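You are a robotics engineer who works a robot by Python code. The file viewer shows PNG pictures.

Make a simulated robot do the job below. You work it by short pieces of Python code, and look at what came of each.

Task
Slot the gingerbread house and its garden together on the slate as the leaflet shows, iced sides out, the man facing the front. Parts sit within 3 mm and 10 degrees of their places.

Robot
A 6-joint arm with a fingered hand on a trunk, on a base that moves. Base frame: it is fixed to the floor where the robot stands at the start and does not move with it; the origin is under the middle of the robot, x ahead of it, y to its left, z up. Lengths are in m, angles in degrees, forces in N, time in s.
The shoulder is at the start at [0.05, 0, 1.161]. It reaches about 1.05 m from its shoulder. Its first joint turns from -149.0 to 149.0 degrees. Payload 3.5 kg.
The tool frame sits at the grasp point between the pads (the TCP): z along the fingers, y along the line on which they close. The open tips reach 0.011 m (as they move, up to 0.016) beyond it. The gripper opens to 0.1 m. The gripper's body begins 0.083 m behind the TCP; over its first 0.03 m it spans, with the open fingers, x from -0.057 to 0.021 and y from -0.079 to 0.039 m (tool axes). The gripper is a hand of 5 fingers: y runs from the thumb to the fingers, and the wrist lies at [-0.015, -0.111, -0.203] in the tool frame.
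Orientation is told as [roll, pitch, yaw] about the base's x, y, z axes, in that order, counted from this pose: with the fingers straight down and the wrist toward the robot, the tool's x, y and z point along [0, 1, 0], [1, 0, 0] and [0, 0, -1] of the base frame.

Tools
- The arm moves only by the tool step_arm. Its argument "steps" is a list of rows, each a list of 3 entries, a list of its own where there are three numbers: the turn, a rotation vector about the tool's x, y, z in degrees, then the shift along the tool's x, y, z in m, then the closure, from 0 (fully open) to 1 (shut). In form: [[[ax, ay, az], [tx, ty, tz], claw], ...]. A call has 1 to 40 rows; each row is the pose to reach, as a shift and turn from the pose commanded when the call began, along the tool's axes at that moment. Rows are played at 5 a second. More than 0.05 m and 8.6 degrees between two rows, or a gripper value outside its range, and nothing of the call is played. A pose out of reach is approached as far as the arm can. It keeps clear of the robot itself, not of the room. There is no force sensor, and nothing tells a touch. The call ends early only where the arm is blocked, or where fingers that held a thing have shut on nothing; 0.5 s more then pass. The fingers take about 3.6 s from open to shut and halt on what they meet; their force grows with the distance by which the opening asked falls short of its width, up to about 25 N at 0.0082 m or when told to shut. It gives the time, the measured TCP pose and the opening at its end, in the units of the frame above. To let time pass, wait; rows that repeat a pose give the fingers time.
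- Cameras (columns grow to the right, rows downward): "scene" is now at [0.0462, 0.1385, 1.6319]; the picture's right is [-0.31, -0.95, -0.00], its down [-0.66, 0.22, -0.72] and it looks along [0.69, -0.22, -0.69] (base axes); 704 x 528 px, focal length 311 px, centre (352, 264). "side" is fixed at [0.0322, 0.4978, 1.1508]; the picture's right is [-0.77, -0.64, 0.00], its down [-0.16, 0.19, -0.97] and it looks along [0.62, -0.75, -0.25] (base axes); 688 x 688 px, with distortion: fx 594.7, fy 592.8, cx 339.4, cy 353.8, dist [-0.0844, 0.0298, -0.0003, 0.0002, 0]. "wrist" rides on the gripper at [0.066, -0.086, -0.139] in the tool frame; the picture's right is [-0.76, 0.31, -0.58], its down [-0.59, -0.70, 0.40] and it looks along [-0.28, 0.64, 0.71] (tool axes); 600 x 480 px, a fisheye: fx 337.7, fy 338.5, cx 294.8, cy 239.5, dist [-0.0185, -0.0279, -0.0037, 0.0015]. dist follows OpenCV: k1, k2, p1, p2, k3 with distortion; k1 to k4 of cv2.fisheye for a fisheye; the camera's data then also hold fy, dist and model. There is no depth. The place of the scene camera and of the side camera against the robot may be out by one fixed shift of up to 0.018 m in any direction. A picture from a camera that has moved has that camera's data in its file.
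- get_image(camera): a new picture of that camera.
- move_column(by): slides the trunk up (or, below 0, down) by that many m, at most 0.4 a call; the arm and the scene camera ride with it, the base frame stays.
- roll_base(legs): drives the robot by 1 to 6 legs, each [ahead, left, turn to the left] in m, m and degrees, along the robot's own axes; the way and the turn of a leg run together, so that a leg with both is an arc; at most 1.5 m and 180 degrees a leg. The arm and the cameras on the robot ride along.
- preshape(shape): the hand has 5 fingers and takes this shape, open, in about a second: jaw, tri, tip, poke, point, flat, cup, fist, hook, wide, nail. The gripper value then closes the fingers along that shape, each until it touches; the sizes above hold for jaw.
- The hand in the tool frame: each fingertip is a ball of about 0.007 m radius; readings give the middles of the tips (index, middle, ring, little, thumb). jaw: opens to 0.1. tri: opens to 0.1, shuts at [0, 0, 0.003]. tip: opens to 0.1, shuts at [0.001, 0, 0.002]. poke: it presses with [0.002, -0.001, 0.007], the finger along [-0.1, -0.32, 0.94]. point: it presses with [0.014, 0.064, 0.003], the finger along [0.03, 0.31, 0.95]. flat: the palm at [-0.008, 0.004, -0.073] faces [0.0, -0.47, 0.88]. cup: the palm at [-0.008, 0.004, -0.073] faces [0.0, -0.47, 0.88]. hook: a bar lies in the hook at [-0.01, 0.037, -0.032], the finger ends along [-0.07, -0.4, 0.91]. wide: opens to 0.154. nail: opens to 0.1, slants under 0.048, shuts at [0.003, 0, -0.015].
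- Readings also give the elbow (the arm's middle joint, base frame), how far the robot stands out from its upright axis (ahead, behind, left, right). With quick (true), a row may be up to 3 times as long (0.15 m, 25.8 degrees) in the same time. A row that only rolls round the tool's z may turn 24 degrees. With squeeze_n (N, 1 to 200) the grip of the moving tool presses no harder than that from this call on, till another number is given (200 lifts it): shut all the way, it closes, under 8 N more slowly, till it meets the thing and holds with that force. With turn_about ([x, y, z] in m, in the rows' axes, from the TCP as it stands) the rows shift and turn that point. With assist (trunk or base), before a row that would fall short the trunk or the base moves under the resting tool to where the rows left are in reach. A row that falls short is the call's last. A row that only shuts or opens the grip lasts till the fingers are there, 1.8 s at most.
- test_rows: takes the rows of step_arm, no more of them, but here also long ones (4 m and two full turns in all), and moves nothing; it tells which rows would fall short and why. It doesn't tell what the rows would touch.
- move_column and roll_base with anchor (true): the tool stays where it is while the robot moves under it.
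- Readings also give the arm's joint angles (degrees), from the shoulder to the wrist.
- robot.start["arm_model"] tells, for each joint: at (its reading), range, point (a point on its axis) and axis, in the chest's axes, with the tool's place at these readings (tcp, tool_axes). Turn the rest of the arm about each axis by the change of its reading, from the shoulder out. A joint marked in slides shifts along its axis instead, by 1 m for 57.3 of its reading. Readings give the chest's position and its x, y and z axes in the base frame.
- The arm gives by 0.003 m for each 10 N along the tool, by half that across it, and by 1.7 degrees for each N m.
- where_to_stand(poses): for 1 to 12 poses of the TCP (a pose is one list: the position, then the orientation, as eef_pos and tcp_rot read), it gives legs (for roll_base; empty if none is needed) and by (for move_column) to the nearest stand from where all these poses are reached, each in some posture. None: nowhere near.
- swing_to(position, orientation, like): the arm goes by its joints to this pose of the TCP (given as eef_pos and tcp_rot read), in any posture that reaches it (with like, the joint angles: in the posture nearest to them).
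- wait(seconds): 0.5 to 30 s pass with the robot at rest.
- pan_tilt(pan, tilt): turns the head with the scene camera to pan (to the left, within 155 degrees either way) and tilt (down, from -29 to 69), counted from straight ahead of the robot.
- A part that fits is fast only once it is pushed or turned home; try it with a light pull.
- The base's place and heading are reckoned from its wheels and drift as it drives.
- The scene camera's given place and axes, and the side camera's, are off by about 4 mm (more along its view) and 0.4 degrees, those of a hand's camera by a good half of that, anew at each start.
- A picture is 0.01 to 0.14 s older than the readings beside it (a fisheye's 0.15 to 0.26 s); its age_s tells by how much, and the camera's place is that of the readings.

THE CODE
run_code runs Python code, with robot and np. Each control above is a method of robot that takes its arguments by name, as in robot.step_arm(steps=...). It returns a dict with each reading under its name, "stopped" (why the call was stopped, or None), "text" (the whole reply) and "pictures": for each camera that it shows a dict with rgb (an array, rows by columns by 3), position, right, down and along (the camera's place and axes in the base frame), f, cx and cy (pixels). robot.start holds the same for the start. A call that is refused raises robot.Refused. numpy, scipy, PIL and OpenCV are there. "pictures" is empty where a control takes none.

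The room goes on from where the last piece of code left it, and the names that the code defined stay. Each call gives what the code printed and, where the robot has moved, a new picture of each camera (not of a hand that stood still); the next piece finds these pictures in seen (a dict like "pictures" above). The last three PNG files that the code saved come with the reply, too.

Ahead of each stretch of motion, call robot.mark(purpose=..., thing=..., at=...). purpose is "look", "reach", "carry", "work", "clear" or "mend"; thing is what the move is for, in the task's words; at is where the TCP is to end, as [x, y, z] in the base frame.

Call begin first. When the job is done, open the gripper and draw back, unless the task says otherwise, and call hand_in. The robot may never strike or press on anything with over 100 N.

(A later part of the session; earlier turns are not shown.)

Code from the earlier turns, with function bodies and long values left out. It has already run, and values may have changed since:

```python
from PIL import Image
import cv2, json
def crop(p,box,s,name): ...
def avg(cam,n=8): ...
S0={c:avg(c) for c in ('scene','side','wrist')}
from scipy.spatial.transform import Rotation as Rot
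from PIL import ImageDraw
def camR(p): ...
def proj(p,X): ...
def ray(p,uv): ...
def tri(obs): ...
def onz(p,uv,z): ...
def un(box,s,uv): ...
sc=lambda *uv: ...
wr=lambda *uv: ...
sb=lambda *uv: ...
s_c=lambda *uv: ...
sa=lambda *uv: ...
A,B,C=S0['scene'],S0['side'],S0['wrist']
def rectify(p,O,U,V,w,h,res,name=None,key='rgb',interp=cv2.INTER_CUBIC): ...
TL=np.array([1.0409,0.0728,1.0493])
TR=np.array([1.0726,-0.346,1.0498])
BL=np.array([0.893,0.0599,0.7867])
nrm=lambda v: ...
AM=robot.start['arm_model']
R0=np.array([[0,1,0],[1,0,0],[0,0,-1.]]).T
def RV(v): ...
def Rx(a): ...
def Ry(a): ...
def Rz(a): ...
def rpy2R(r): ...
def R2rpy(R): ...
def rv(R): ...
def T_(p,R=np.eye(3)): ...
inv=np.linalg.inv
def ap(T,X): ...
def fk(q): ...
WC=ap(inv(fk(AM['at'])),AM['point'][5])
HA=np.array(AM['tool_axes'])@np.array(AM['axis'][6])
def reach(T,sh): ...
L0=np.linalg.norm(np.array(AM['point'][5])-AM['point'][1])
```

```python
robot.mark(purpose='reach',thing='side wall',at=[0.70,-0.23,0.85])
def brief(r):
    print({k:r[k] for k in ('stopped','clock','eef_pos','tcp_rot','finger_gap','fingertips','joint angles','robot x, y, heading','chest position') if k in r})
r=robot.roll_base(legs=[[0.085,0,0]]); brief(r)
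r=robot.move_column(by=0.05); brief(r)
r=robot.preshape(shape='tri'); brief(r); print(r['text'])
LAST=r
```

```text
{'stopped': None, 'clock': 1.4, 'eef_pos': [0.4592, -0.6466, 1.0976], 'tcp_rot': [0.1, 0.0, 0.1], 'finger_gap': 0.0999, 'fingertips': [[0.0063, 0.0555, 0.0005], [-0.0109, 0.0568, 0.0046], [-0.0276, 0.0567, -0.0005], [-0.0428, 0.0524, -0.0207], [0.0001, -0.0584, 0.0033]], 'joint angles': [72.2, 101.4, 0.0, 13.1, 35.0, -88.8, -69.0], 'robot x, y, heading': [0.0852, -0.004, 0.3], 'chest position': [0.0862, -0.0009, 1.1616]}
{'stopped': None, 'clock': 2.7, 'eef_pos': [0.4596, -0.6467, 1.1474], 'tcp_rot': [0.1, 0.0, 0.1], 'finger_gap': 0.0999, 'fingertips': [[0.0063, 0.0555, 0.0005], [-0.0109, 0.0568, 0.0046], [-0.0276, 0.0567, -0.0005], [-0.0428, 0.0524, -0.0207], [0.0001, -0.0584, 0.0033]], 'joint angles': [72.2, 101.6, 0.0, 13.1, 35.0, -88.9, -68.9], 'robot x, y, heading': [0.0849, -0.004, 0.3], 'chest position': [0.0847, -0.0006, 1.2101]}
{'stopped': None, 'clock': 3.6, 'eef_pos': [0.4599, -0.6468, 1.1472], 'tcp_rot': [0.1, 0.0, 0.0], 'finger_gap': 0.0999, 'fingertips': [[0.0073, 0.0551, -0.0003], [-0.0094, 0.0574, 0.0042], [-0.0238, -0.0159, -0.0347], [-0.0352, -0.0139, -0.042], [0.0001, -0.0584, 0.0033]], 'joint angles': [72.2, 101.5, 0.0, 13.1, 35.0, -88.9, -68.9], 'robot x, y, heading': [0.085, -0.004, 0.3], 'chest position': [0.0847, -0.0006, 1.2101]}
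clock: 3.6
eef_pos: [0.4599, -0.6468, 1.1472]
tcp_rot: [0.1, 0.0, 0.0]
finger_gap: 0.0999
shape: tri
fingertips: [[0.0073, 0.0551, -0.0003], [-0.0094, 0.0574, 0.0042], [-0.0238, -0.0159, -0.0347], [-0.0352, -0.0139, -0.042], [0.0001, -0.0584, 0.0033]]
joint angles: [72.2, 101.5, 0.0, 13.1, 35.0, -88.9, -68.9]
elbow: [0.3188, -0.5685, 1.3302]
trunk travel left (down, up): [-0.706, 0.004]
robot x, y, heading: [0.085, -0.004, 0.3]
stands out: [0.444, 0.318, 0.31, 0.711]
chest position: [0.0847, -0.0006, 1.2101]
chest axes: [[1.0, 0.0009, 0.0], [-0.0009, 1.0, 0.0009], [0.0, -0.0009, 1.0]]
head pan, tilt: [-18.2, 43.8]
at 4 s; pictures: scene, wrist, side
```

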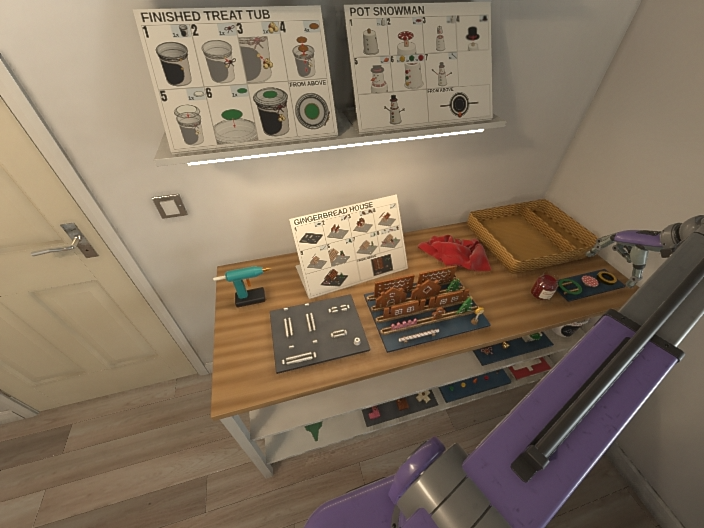

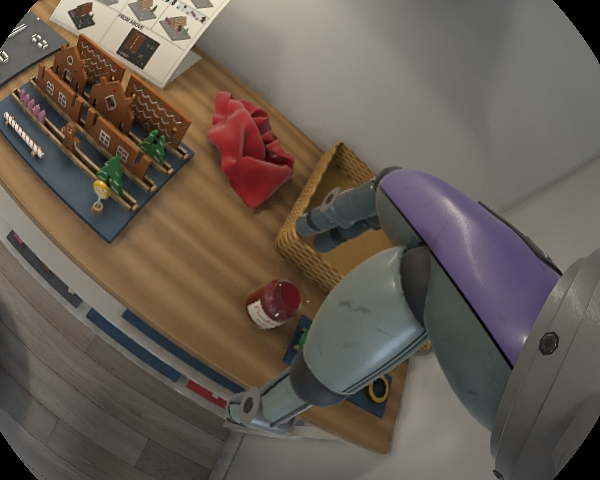

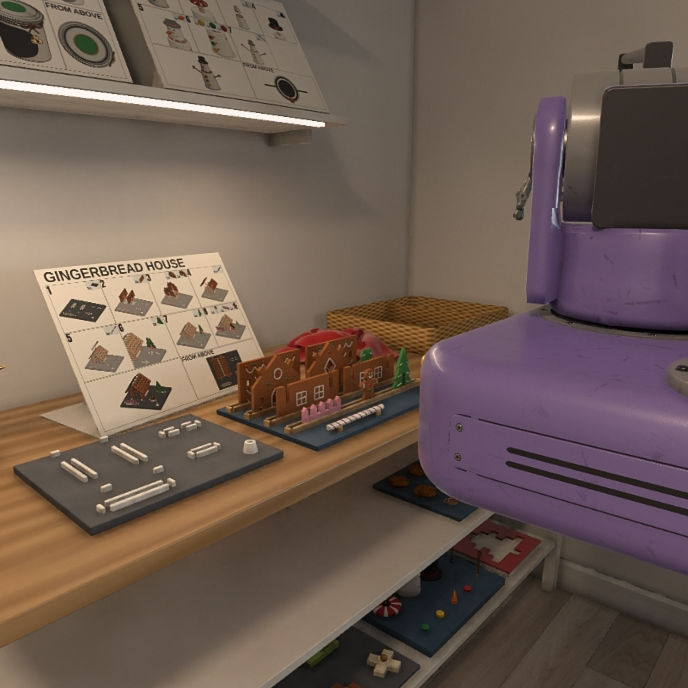

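```python
from scipy.spatial.transform import Slerp
import pickle
def meas(r): return T_(r['eef_pos'],rpy2R(r['tcp_rot']))
CMD=meas(LAST); CLAW=0.0
SN={}; STATION=1
def snap(name,n=5,cams=('wrist','side','scene')):
    d={c:avg(c,n if c=='wrist' else 2) for c in cams}
    d['cmd']=CMD.copy(); d['meas']=meas(LAST); d['tips']=np.array(LAST['fingertips']); d['q']=LAST['joint angles']; d['gap']=LAST['finger_gap']; d['st']=STATION; d['chest']=LAST['chest position']
    for c in cams: d[c].pop('rgbf')
    SN[name]=d; pickle.dump(d,open(f'snap_{name}.pkl','wb')); return d
def plan(wps,v=0.12,w=30,claw=None,blend=0.0,ease=True):
    """wps: list of 4x4 (or (4x4,claw)); v m/s, w deg/s"""
    Ts=[CMD]; cs=[CLAW]
    for x in wps:
        if isinstance(x,tuple): Ts.append(x[0]); cs.append(x[1])
        else: Ts.append(x); cs.append(cs[-1])
    vs=np.broadcast_to(v,len(wps))
    ts=[0]
    for a,b,vv in zip(Ts[:-1],Ts[1:],vs):
        ts.append(ts[-1]+max(np.linalg.norm(a[:3,3]-b[:3,3])/vv,np.linalg.norm(rv(a[:3,:3].T@b[:3,:3]))/w,1e-3))
    ts=np.array(ts); Tt=ts[-1]
    if claw is not None: cs=list(CLAW+(claw-CLAW)*ts/Tt)
    sl=Slerp(ts,Rot.from_matrix([T[:3,:3] for T in Ts])); Pp=np.array([T[:3,3] for T in Ts])
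    n=max(1,int(np.ceil(Tt/0.2)))
    if ease and n>=2:
        n+=1; wts=np.ones(n); wts[0]=wts[-1]=0.5
    else: wts=np.ones(n)
    tt=np.minimum(np.cumsum(wts)/wts.sum()*Tt,Tt); out=[]
    for t in tt:
        h=min(blend,t,Tt-t); s=np.clip(np.linspace(t-h,t+h,9),0,Tt)
        p=np.array([np.interp(s,ts,Pp[:,k]).mean() for k in range(3)])
        out.append((T_(p,sl(s).mean().as_matrix()),float(np.interp(t,ts,cs))))
    out[-1]=(Ts[-1],float(cs[-1])); return out
def rows(path,base):
    o=[]
    for T,c in path:
        D=inv(base)@T; o.append([[float(x) for x in rv(D[:3,:3])],[float(x) for x in D[:3,3]],float(np.clip(c,0,1))])
    return o
LOG=[]
def play(path,**kw):
    global CMD,CLAW,LAST
    for i in range(0,len(path),40):
        ch=path[i:i+40]; r=robot.step_arm(steps=rows(ch,CMD),**kw); LAST=r
        CMD=ch[-1][0].copy(); CLAW=ch[-1][1]; M=meas(r)
        dp=(M[:3,3]-CMD[:3,3])*1000; dr=rv(M[:3,:3]@CMD[:3,:3].T); LOG.append((CMD.copy(),M,r['joint angles'],r['chest position']))
        print('t',r['clock'],'pos',r['eef_pos'],'rot',r['tcp_rot'],'err mm',dp.round(1),'deg',dr.round(2),'gap',r['finger_gap'],'q',r['joint angles'],'chest',r['chest position'][2],'stopped',r['stopped'])
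        if r['stopped']: print(r['text']); raise RuntimeError('stopped')
    return r
def go(wps,v=0.12,w=30,claw=None,blend=0.0,**kw):
    if isinstance(wps,np.ndarray): wps=[wps]
    return play(plan(wps,v,w,claw,blend),**kw)
def test(wps):
    r=robot.test_rows(steps=rows([(x if isinstance(x,tuple) else (x,CLAW)) for x in wps],CMD)); print(r['text'])
def shift(d,T=None): return T_(d)@(CMD if T is None else T)
snap('a0')
RT=Rz(-2.9)@R0
go(T_([0.585,-0.53,0.985],Rz(-1.5)@R0),v=0.14,claw=0.42); snap('a1')
go(T_([0.655,-0.44,0.945],RT),v=0.12,claw=0.7); snap('a2'); print(LAST['fingertips'])
crop(SN['a1']['wrist'],(0,0,600,480),2,'a.png');crop(SN['a2']['wrist'],(0,0,600,480),2,'b.png')
```

```text
t 6.6 pos [0.5859, -0.5304, 0.9851] rot [0.1, -0.2, -1.5] err mm [ 0.9 -0.4  0.1] deg [ 0.09 -0.2   0.  ] gap 0.0596 q [58.2, 88.1, 0.0, 9.0, 32.8, -69.0, -63.3] chest 1.2101 stopped None
t 8.5 pos [0.6545, -0.438, 0.9465] rot [0.1, 0.0, -2.5] err mm [-0.5  2.   1.5] deg [ 0.1 -0.   0.4] gap 0.0295 q [47.8, 84.4, 0.0, 7.3, 29.6, -60.1, -54.6] chest 1.2096 stopped None
[[0.0082, 0.0194, 0.0046], [-0.0092, 0.0203, 0.0031], [-0.0227, -0.0173, -0.0419], [-0.0333, -0.0157, -0.0502], [0.0003, -0.021, 0.0019]]
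at 9 s; pictures: scene, wrist, side, a.png, b.png
```

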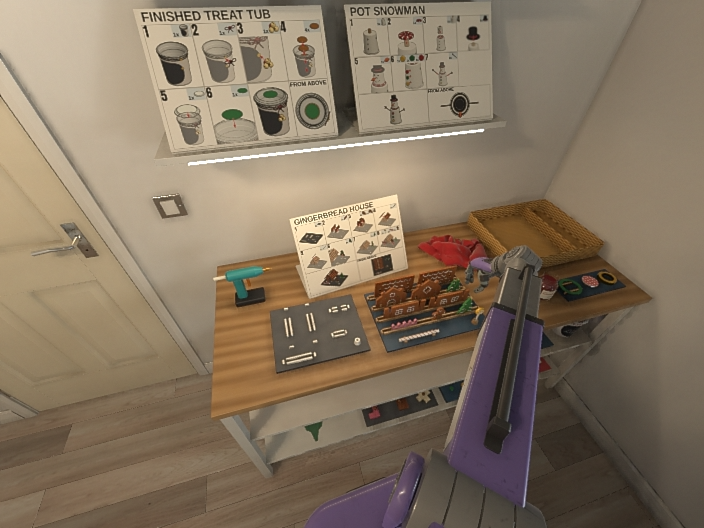

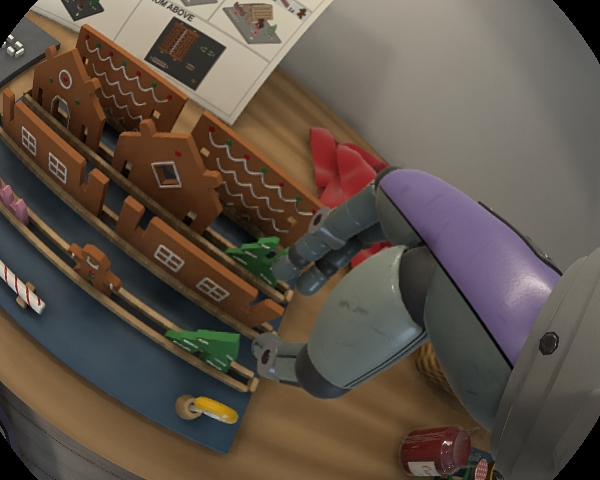

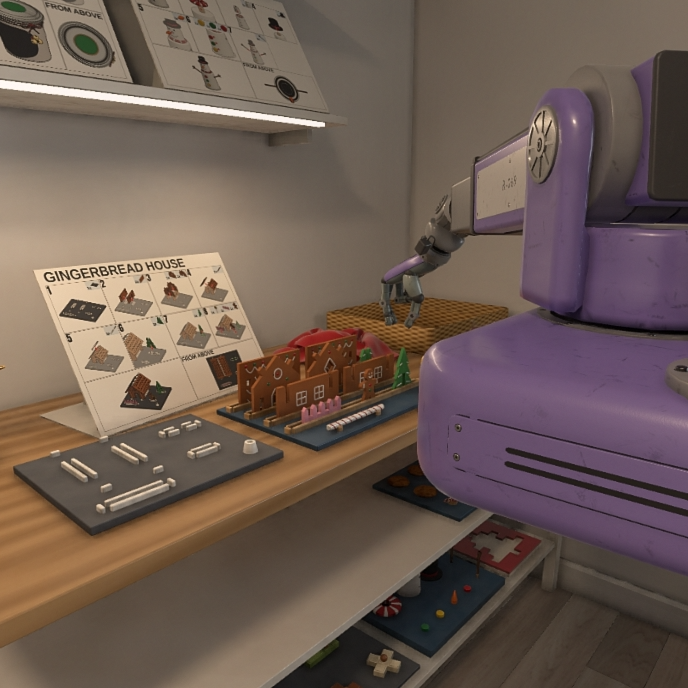

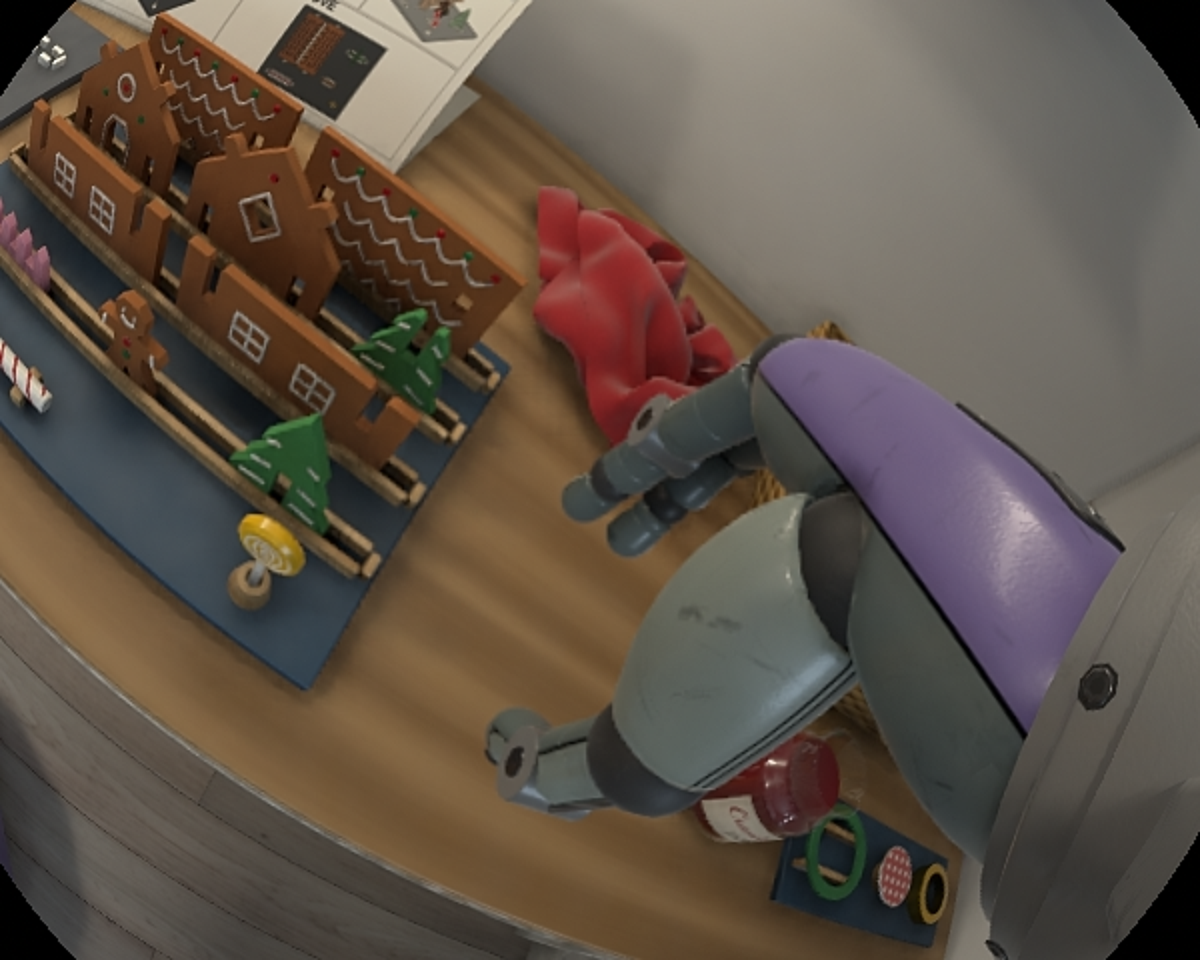

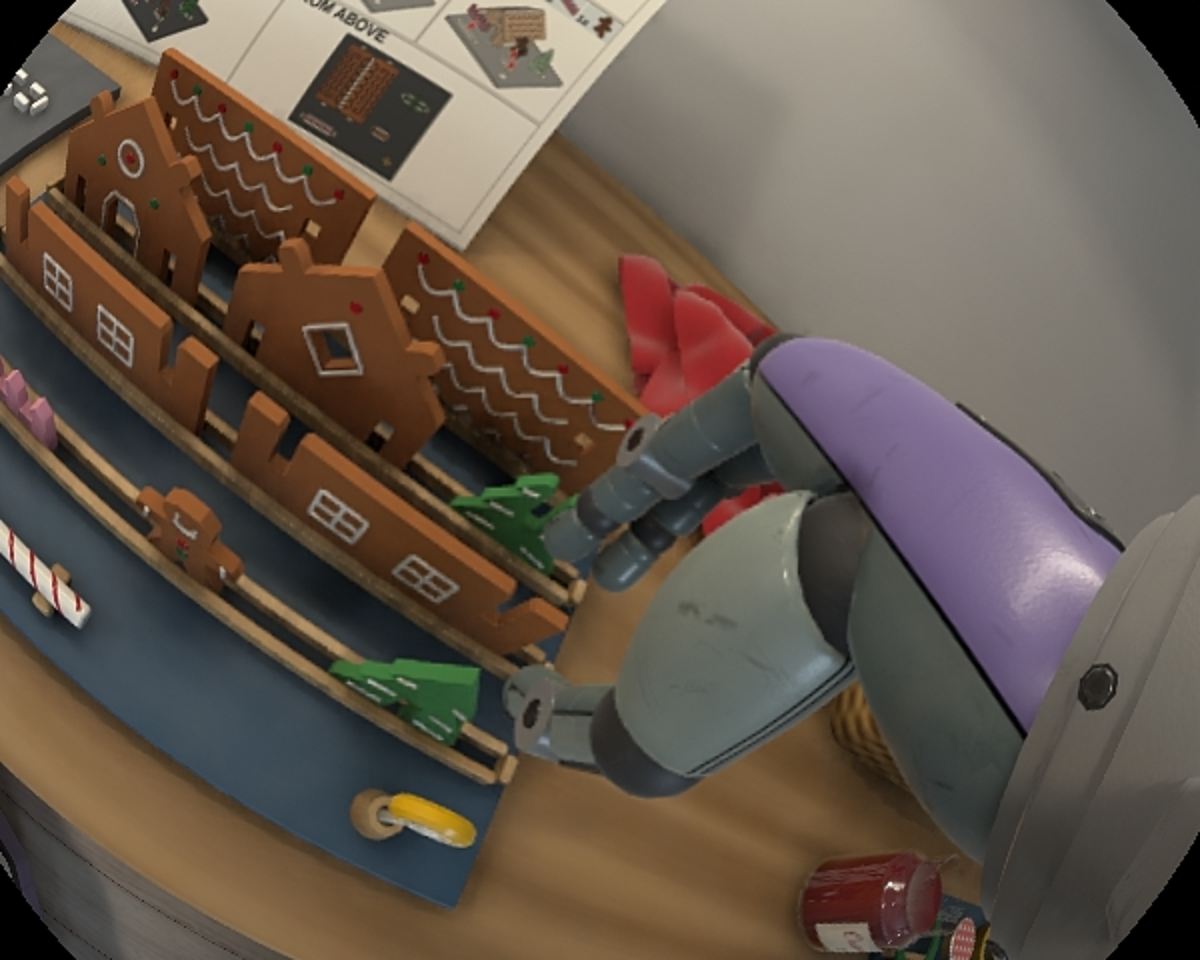

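```python
go(T_([0.685,-0.335,0.935],RT),v=0.12,claw=0.76); snap('a3'); print(LAST['fingertips'])
go(T_([0.697,-0.232,0.925],RT),v=0.12); snap('a4'); print(LAST['fingertips'])
crop(SN['a3']['wrist'],(0,0,400,400),3,'a.png');crop(SN['a4']['wrist'],(0,0,400,400),3,'b.png');crop(SN['a4']['side'],(230,200,430,440),5,'c.png')
for k,d in SN.items():
    p=d['wrist']; Tc=T_(p['position'],camR(p).T); X=inv(d['meas'])@Tc; print(k,X[:3,3],rv(X[:3,:3]))
    F=T_(d['chest'])@fk(d['q']); print('   fk-meas',(F[:3,3]-d['meas'][:3,3])*1000,rv(F[:3,:3]@d['meas'][:3,:3].T),d['chest'])
```

```text
t 10.2 pos [0.6841, -0.3322, 0.9344] rot [0.0, 0.1, -2.7] err mm [-0.9  2.8 -0.6] deg [0.  0.1 0.2] gap 0.0233 q [38.1, 82.7, 0.0, 4.5, 25.5, -54.0, -45.3] chest 1.2096 stopped None
[[0.0086, 0.0191, 0.0035], [-0.0091, 0.0196, 0.0044], [-0.023, -0.0179, -0.0412], [-0.0331, -0.0158, -0.049], [0.0003, -0.0202, 0.0026]]
t 12.5 pos [0.6969, -0.2325, 0.9246] rot [0.1, 0.0, -2.6] err mm [-0.1 -0.5 -0.4] deg [ 0.1 -0.   0.3] gap 0.0236 q [28.5, 81.0, 0.0, 2.1, 20.4, -48.7, -34.9] chest 1.2086 stopped None
[[0.0086, 0.0191, 0.0035], [-0.0091, 0.0196, 0.0044], [-0.023, -0.0179, -0.0412], [-0.0331, -0.0158, -0.049], [0.0003, -0.0202, 0.0026]]
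a0 [ 0.0654 -0.0869 -0.1391] [-37.6921  45.5445 138.8387]
   fk-meas [-1.7031  1.4684  2.2332] [-0.0431  0.0067  0.0312] [0.0847, -0.0006, 1.2101]
a1 [ 0.0664 -0.0867 -0.1393] [-37.5504  45.603  138.8935]
   fk-meas [-2.7969  2.0545  2.2829] [-0.0456 -0.0369 -0.1448] [0.0851, -0.0002, 1.2101]
a2 [ 0.0651 -0.085  -0.1392] [-37.6364  45.4606 138.8997]
   fk-meas [-0.0583 -0.0127  1.6667] [-0.0344  0.0106 -0.0809] [0.0866, -0.0014, 1.2096]
a3 [ 0.0656 -0.0869 -0.1388] [-37.6072  45.6956 138.7557]
   fk-meas [ 0.2841 -0.1419  1.9011] [-0.0926 -0.0716  0.0377] [0.0867, -0.001, 1.2096]
a4 [ 0.0661 -0.0863 -0.1399] [-37.7049  45.4063 138.8455]
   fk-meas [-0.8403 -0.841   0.8154] [-0.1514  0.007  -0.1034] [0.0858, -0.0004, 1.2086]
at 13 s; pictures: scene, wrist, side, a.png, b.png, c.png
```

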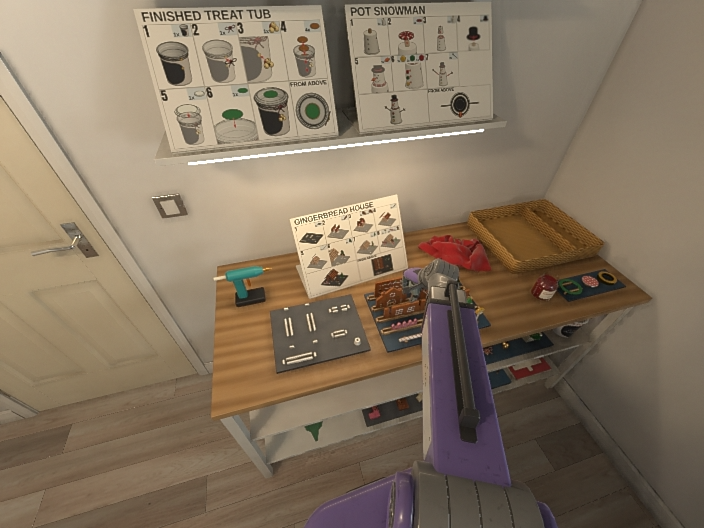

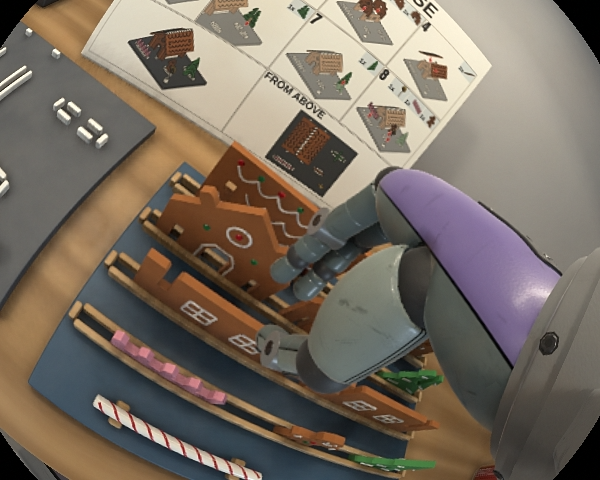

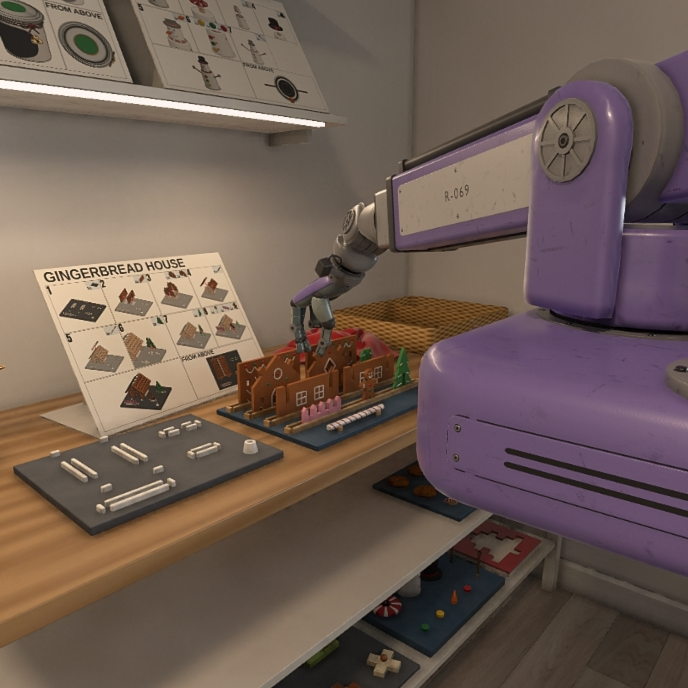

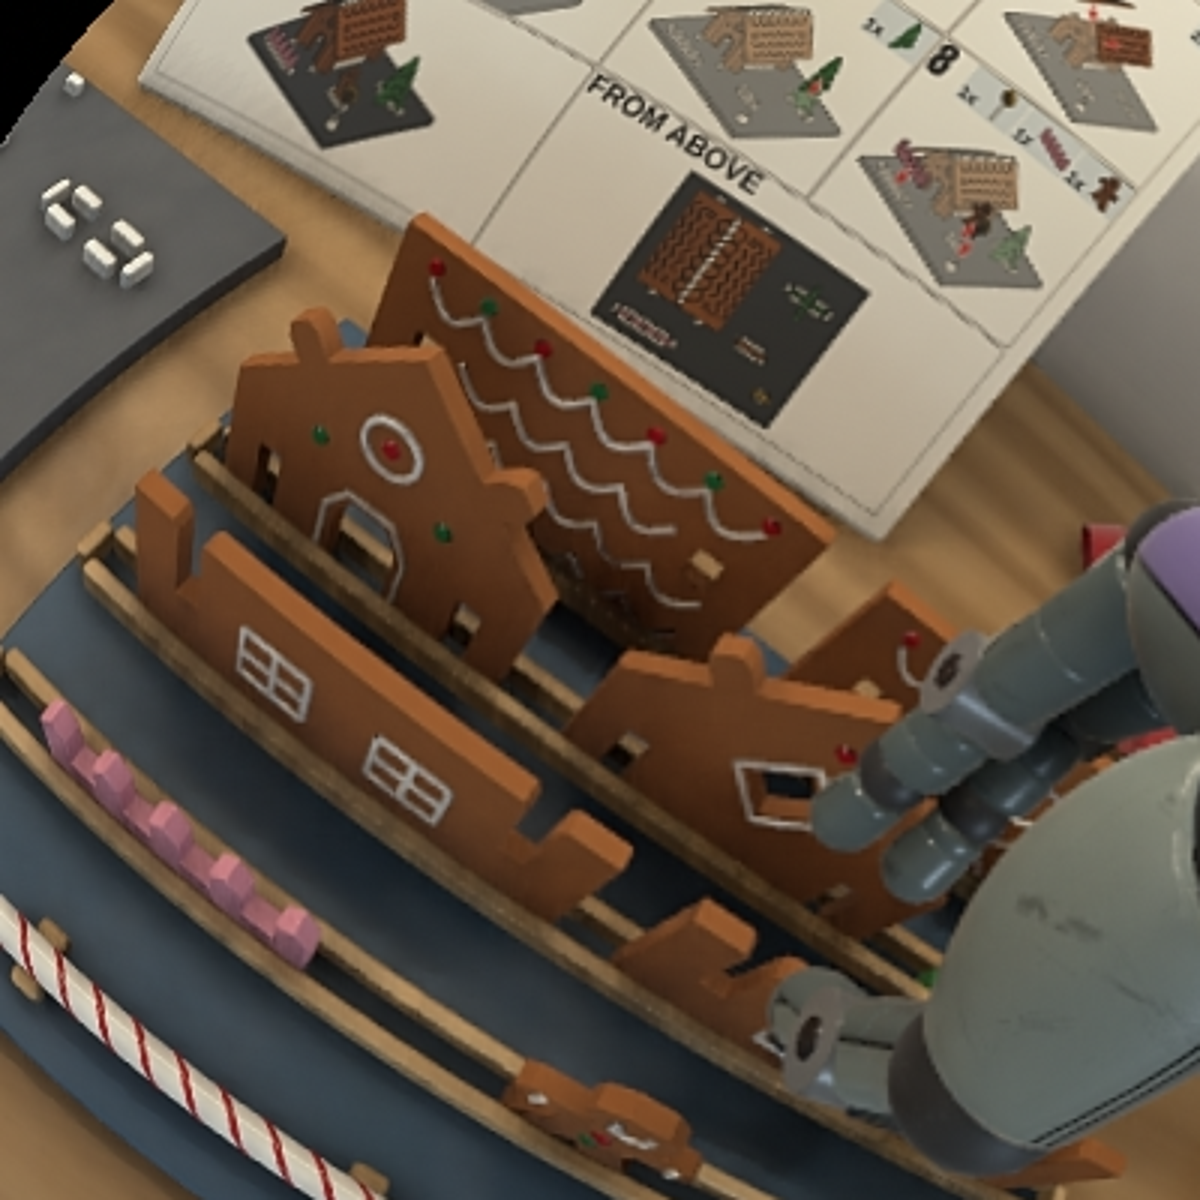

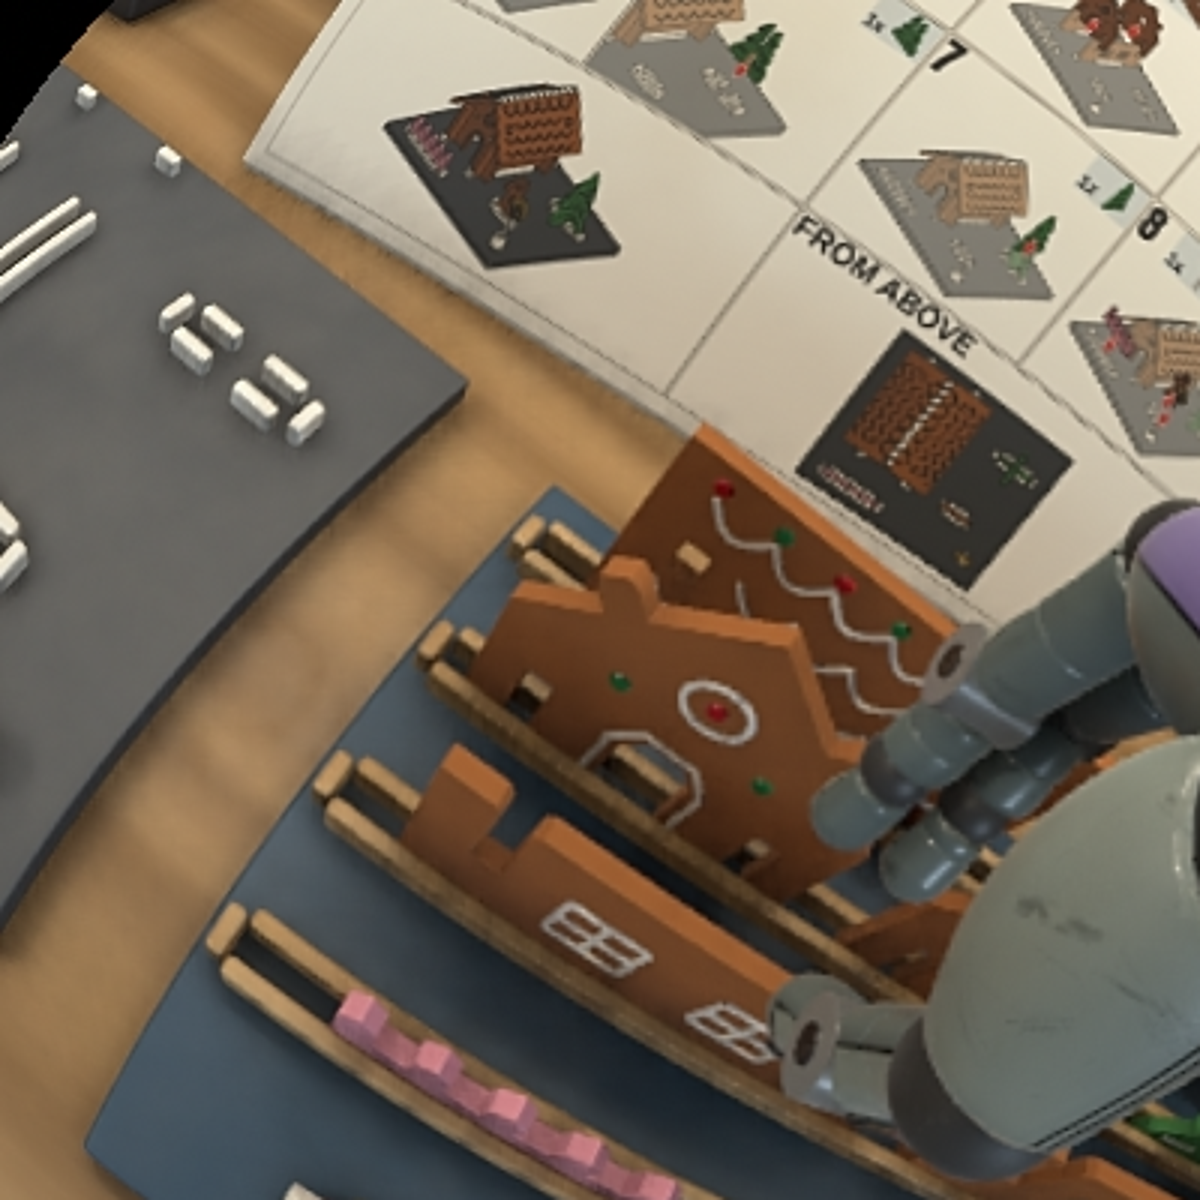

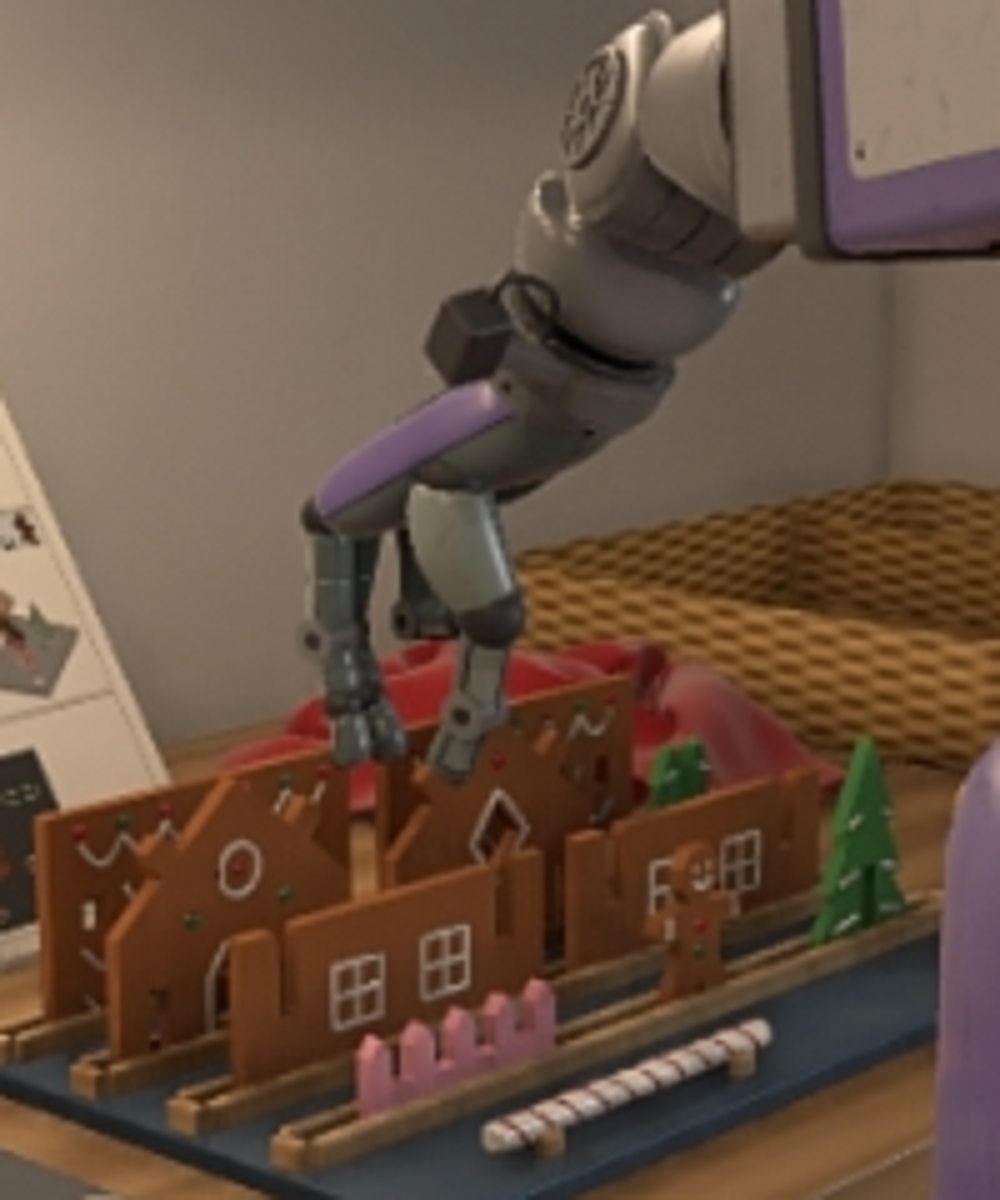

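```python
W={k:SN[k]['wrist'] for k in SN}
u2=lambda *uv:un((0,0),2,uv); u3=lambda *uv:un((0,0),3,uv)
pts=dict(
 r1d0=dict(a1=u2(163,39),a2=u2(175,75),a3=u3(437,268),a4=u3(724,488)),
 r1d2=dict(a2=u2(222,108),a3=u3(543,349),a4=u3(845,583)),
 r1d6=dict(a1=u2(277,109),a2=u2(339,195),a3=u3(772,526)),
 r2d0=dict(a1=u2(335,154),a2=u2(423,259),a3=u3(912,640)),
 r2d5=dict(a1=u2(468,256),a2=u2(598,398)),
 g1dot=dict(a1=u2(126,87),a2=u2(130,159),a3=u3(392,449),a4=u3(717,712)),
 g1gl=dict(a1=u2(108,91),a2=u2(102,161),a3=u3(320,434),a4=u3(619,681)),
 g1gr=dict(a1=u2(141,120),a2=u2(154,204),a3=u3(444,532),a4=u3(762,786)),
 g2dot=dict(a1=u2(275,178),a2=u2(356,308),a3=u3(846,753)),
 w1TL=dict(a1=u2(34,104),a2=u2(6,183),a3=u3(135,486),a4=u3(441,768)),
 w1TR=dict(a1=u2(162,221),a2=u2(209,371),a3=u3(618,872)),
 w2TL=dict(a1=u2(187,243),a2=u2(247,402),a3=u3(690,921)),
 w2TR=dict(a1=u2(412,426),a2=u2(561,630)),
 trFR=dict(a1=u2(308,688),a2=u2(453,907)),
 trBL=dict(a3=u3(347,319),a4=u3(554,485)),
 slBR=dict(a2=u2(120,88),a3=u3(286,240),a4=u3(467,382)),
 fen0=dict(a3=u3(58,708),a4=u3(360,1003)),
)
PT={}
for n,o in pts.items():
    X,e=tri([(W[k],uv) for k,uv in o.items()]); PT[n]=X; print(n,X,e)
print(onz(W['a4'],u3(85,1145),PT['trFR'][2]),onz(W['a1'],u2(510,368),PT['trFR'][2]))
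import os; print(os.cpu_count())
try:
    import numba; print('numba')
except Exception as e: print(e)
import shutil; print(shutil.which('gcc'),cv2.__version__)
```

```text
r1d0 [ 0.805  -0.1752  0.8824] [array([ 0.5, -2.2]), array([-0.2,  1.1]), array([1.3, 2.6]), array([-1.9, -0.6])]
r1d2 [ 0.8004 -0.2157  0.8864] [array([-0.6, -0.5]), array([1.3, 1.1]), array([-0.6, -0.6])]
r1d6 [ 0.8013 -0.2943  0.883 ] [array([-0.2,  0.7]), array([ 0. , -1.1]), array([0.3, 0.2])]
r2d0 [ 0.7985 -0.345   0.883 ] [array([-0. ,  0.2]), array([-0. , -0.4]), array([0.1, 0.1])]
r2d5 [ 0.7903 -0.4455  0.8868] [array([-0.3,  0.2]), array([ 0.3, -0.3])]
g1dot [ 0.751  -0.2036  0.8768] [array([-0.4,  0.3]), array([-0.4, -0.7]), array([1.1, 1.5]), array([-0.1, -1.2])]
g1gl [ 0.7531 -0.1816  0.8619] [array([-1.2,  0.6]), array([ 0. , -0.8]), array([1.9, 1.4]), array([-0. , -1.6])]
g1gr [ 0.7507 -0.2254  0.8622] [array([-0.4,  0.1]), array([-0.3, -0.5]), array([1.3, 1.6]), array([-0.3, -1.2])]
g2dot [ 0.749  -0.3377  0.8868] [array([-0.3,  0.7]), array([-0.2, -0.9]), array([ 0.6, -0.1])]
w1TL [ 0.7036 -0.1577  0.8703] [array([-0.5,  0.2]), array([-0.6, -0.3]), array([1.6, 1.2]), array([ 0. , -1.5])]
w1TR [ 0.6994 -0.3049  0.8658] [array([0.1, 0.7]), array([-1.1, -0.7]), array([ 1. , -0.2])]
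w2TL [ 0.6986 -0.3252  0.8654] [array([-0.1,  0.3]), array([-0.5, -0.1]), array([ 0.7, -0.4])]
w2TR [ 0.6912 -0.4752  0.867 ] [array([ 0.1, -0.1]), array([-0.1,  0.1])]
trFR [ 0.5745 -0.5006  0.8065] [array([-0.,  0.]), array([ 0., -0.])]
trBL [ 0.8311 -0.1346  0.8159] [array([-0.3,  0.3]), array([ 0.3, -0.4])]
slBR [ 0.85   -0.0859  0.8107] [array([-0.3, -0.2]), array([0.4, 0.7]), array([-0.1, -0.5])]
fen0 [ 0.6569 -0.1684  0.8455] [array([-0.4,  0.5]), array([ 0.4, -0.6])]
[[ 0.5896 -0.1231  0.8065]] [[ 0.8225 -0.5108  0.8065]]
2
No module named 'numba'
None 4.12.0
at 13 s; pictures: none, as the robot has not moved
```

```python
TT=T_([0.5896,-0.1231,0.8065],Rz(-2.3))
for n,X in PT.items(): print(n,(ap(inv(TT),X)*1000).round(1))
def grid(im,u0,v0,res,step=10,su=1,sv=-1):
    I=Image.fromarray(im); d=ImageDraw.Draw(I,'RGBA'); w,h=I.size
    for k in range(-150,150):
        val=k*step; x=(val-u0)*su/res
        if 0<=x<w: d.line([(x,0),(x,h)],fill=(0,255,255,70)); d.text((x+2,2),str(val),fill=(255,255,0,255))
        y=(val-v0)*sv/res
        if 0<=y<h: d.line([(0,y),(w,y)],fill=(0,255,255,70)); d.text((2,y+1),str(val),fill=(255,255,0,255))
    return np.array(I)
def bright(im,g=0.7): return (255*(im/255.)**g).astype(np.uint8)
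def face(p,T,x,y0,y1,z0,z1,res=0.2):
    "view of plane x (mm) of frame T, from the front; y0>y1"
    im=rectify(p,ap(T,np.array([x,y0,z1])/1000),-T[:3,1],-T[:3,2],(y0-y1)/1000,(z1-z0)/1000,res/1000)
    return grid(bright(im),y0,z1,res,su=-1)
def top(p,T,z,x0,x1,y0,y1,res=0.2,g=0.7):
    im=rectify(p,ap(T,np.array([x1,y0,z])/1000),-T[:3,1],-T[:3,0],(y0-y1)/1000,(x1-x0)/1000,res/1000)
    return grid(bright(im,g),y0,x1,res,su=-1)
def save(ims,name,ax=0):
    if not isinstance(ims,list): ims=[ims]
    m=max(i.shape[1-ax] for i in ims)
    ims=[np.pad(i,[(0,m-i.shape[0] if ax==1 else 0),(0,m-i.shape[1] if ax==0 else 0),(0,0)]) for i in ims]
    Image.fromarray(np.concatenate(ims,ax)).save(name)
save([face(W['a3'],TT,166,-10,-290,0,120),face(W['a2'],TT,166,-90,-370,0,120)],'a.png')
save([face(W['a3'],TT,219,-20,-200,0,100,.24),face(W['a1'],TT,219,-20,-370,0,100,.24),face(W['a2'],TT,117,-20,-370,0,70,.24)],'b.png')
save([face(W['a1'],TT,65,-150,-370,0,100,.2),face(S0['side'],T_([.005,-.005,-.012])@TT,65,-20,-370,0,100,.24)],'c.png')
```

```text
r1d0 [217.4 -43.5  75.9]
r1d2 [214.4 -84.   79.9]
r1d6 [ 218.4 -162.6   76.5]
r2d0 [ 217.6 -213.3   76.5]
r2d5 [ 213.5 -314.    80.3]
g1dot [164.5 -74.   70.3]
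g1gl [165.7 -51.9  55.4]
g1gr [165.1 -95.8  55.7]
g2dot [ 167.9 -208.1   80.3]
w1TL [115.3 -29.9  63.8]
w1TR [ 117.  -177.2   59.3]
w2TL [ 117.  -197.5   58.9]
w2TR [ 115.7 -347.8   60.5]
trFR [   0.1 -377.8   -0. ]
trBL [241.8  -1.8   9.4]
slBR [258.7  47.6   4.2]
fen0 [ 69.  -42.6  39. ]
at 13 s; pictures: a.png, b.png, c.png
```

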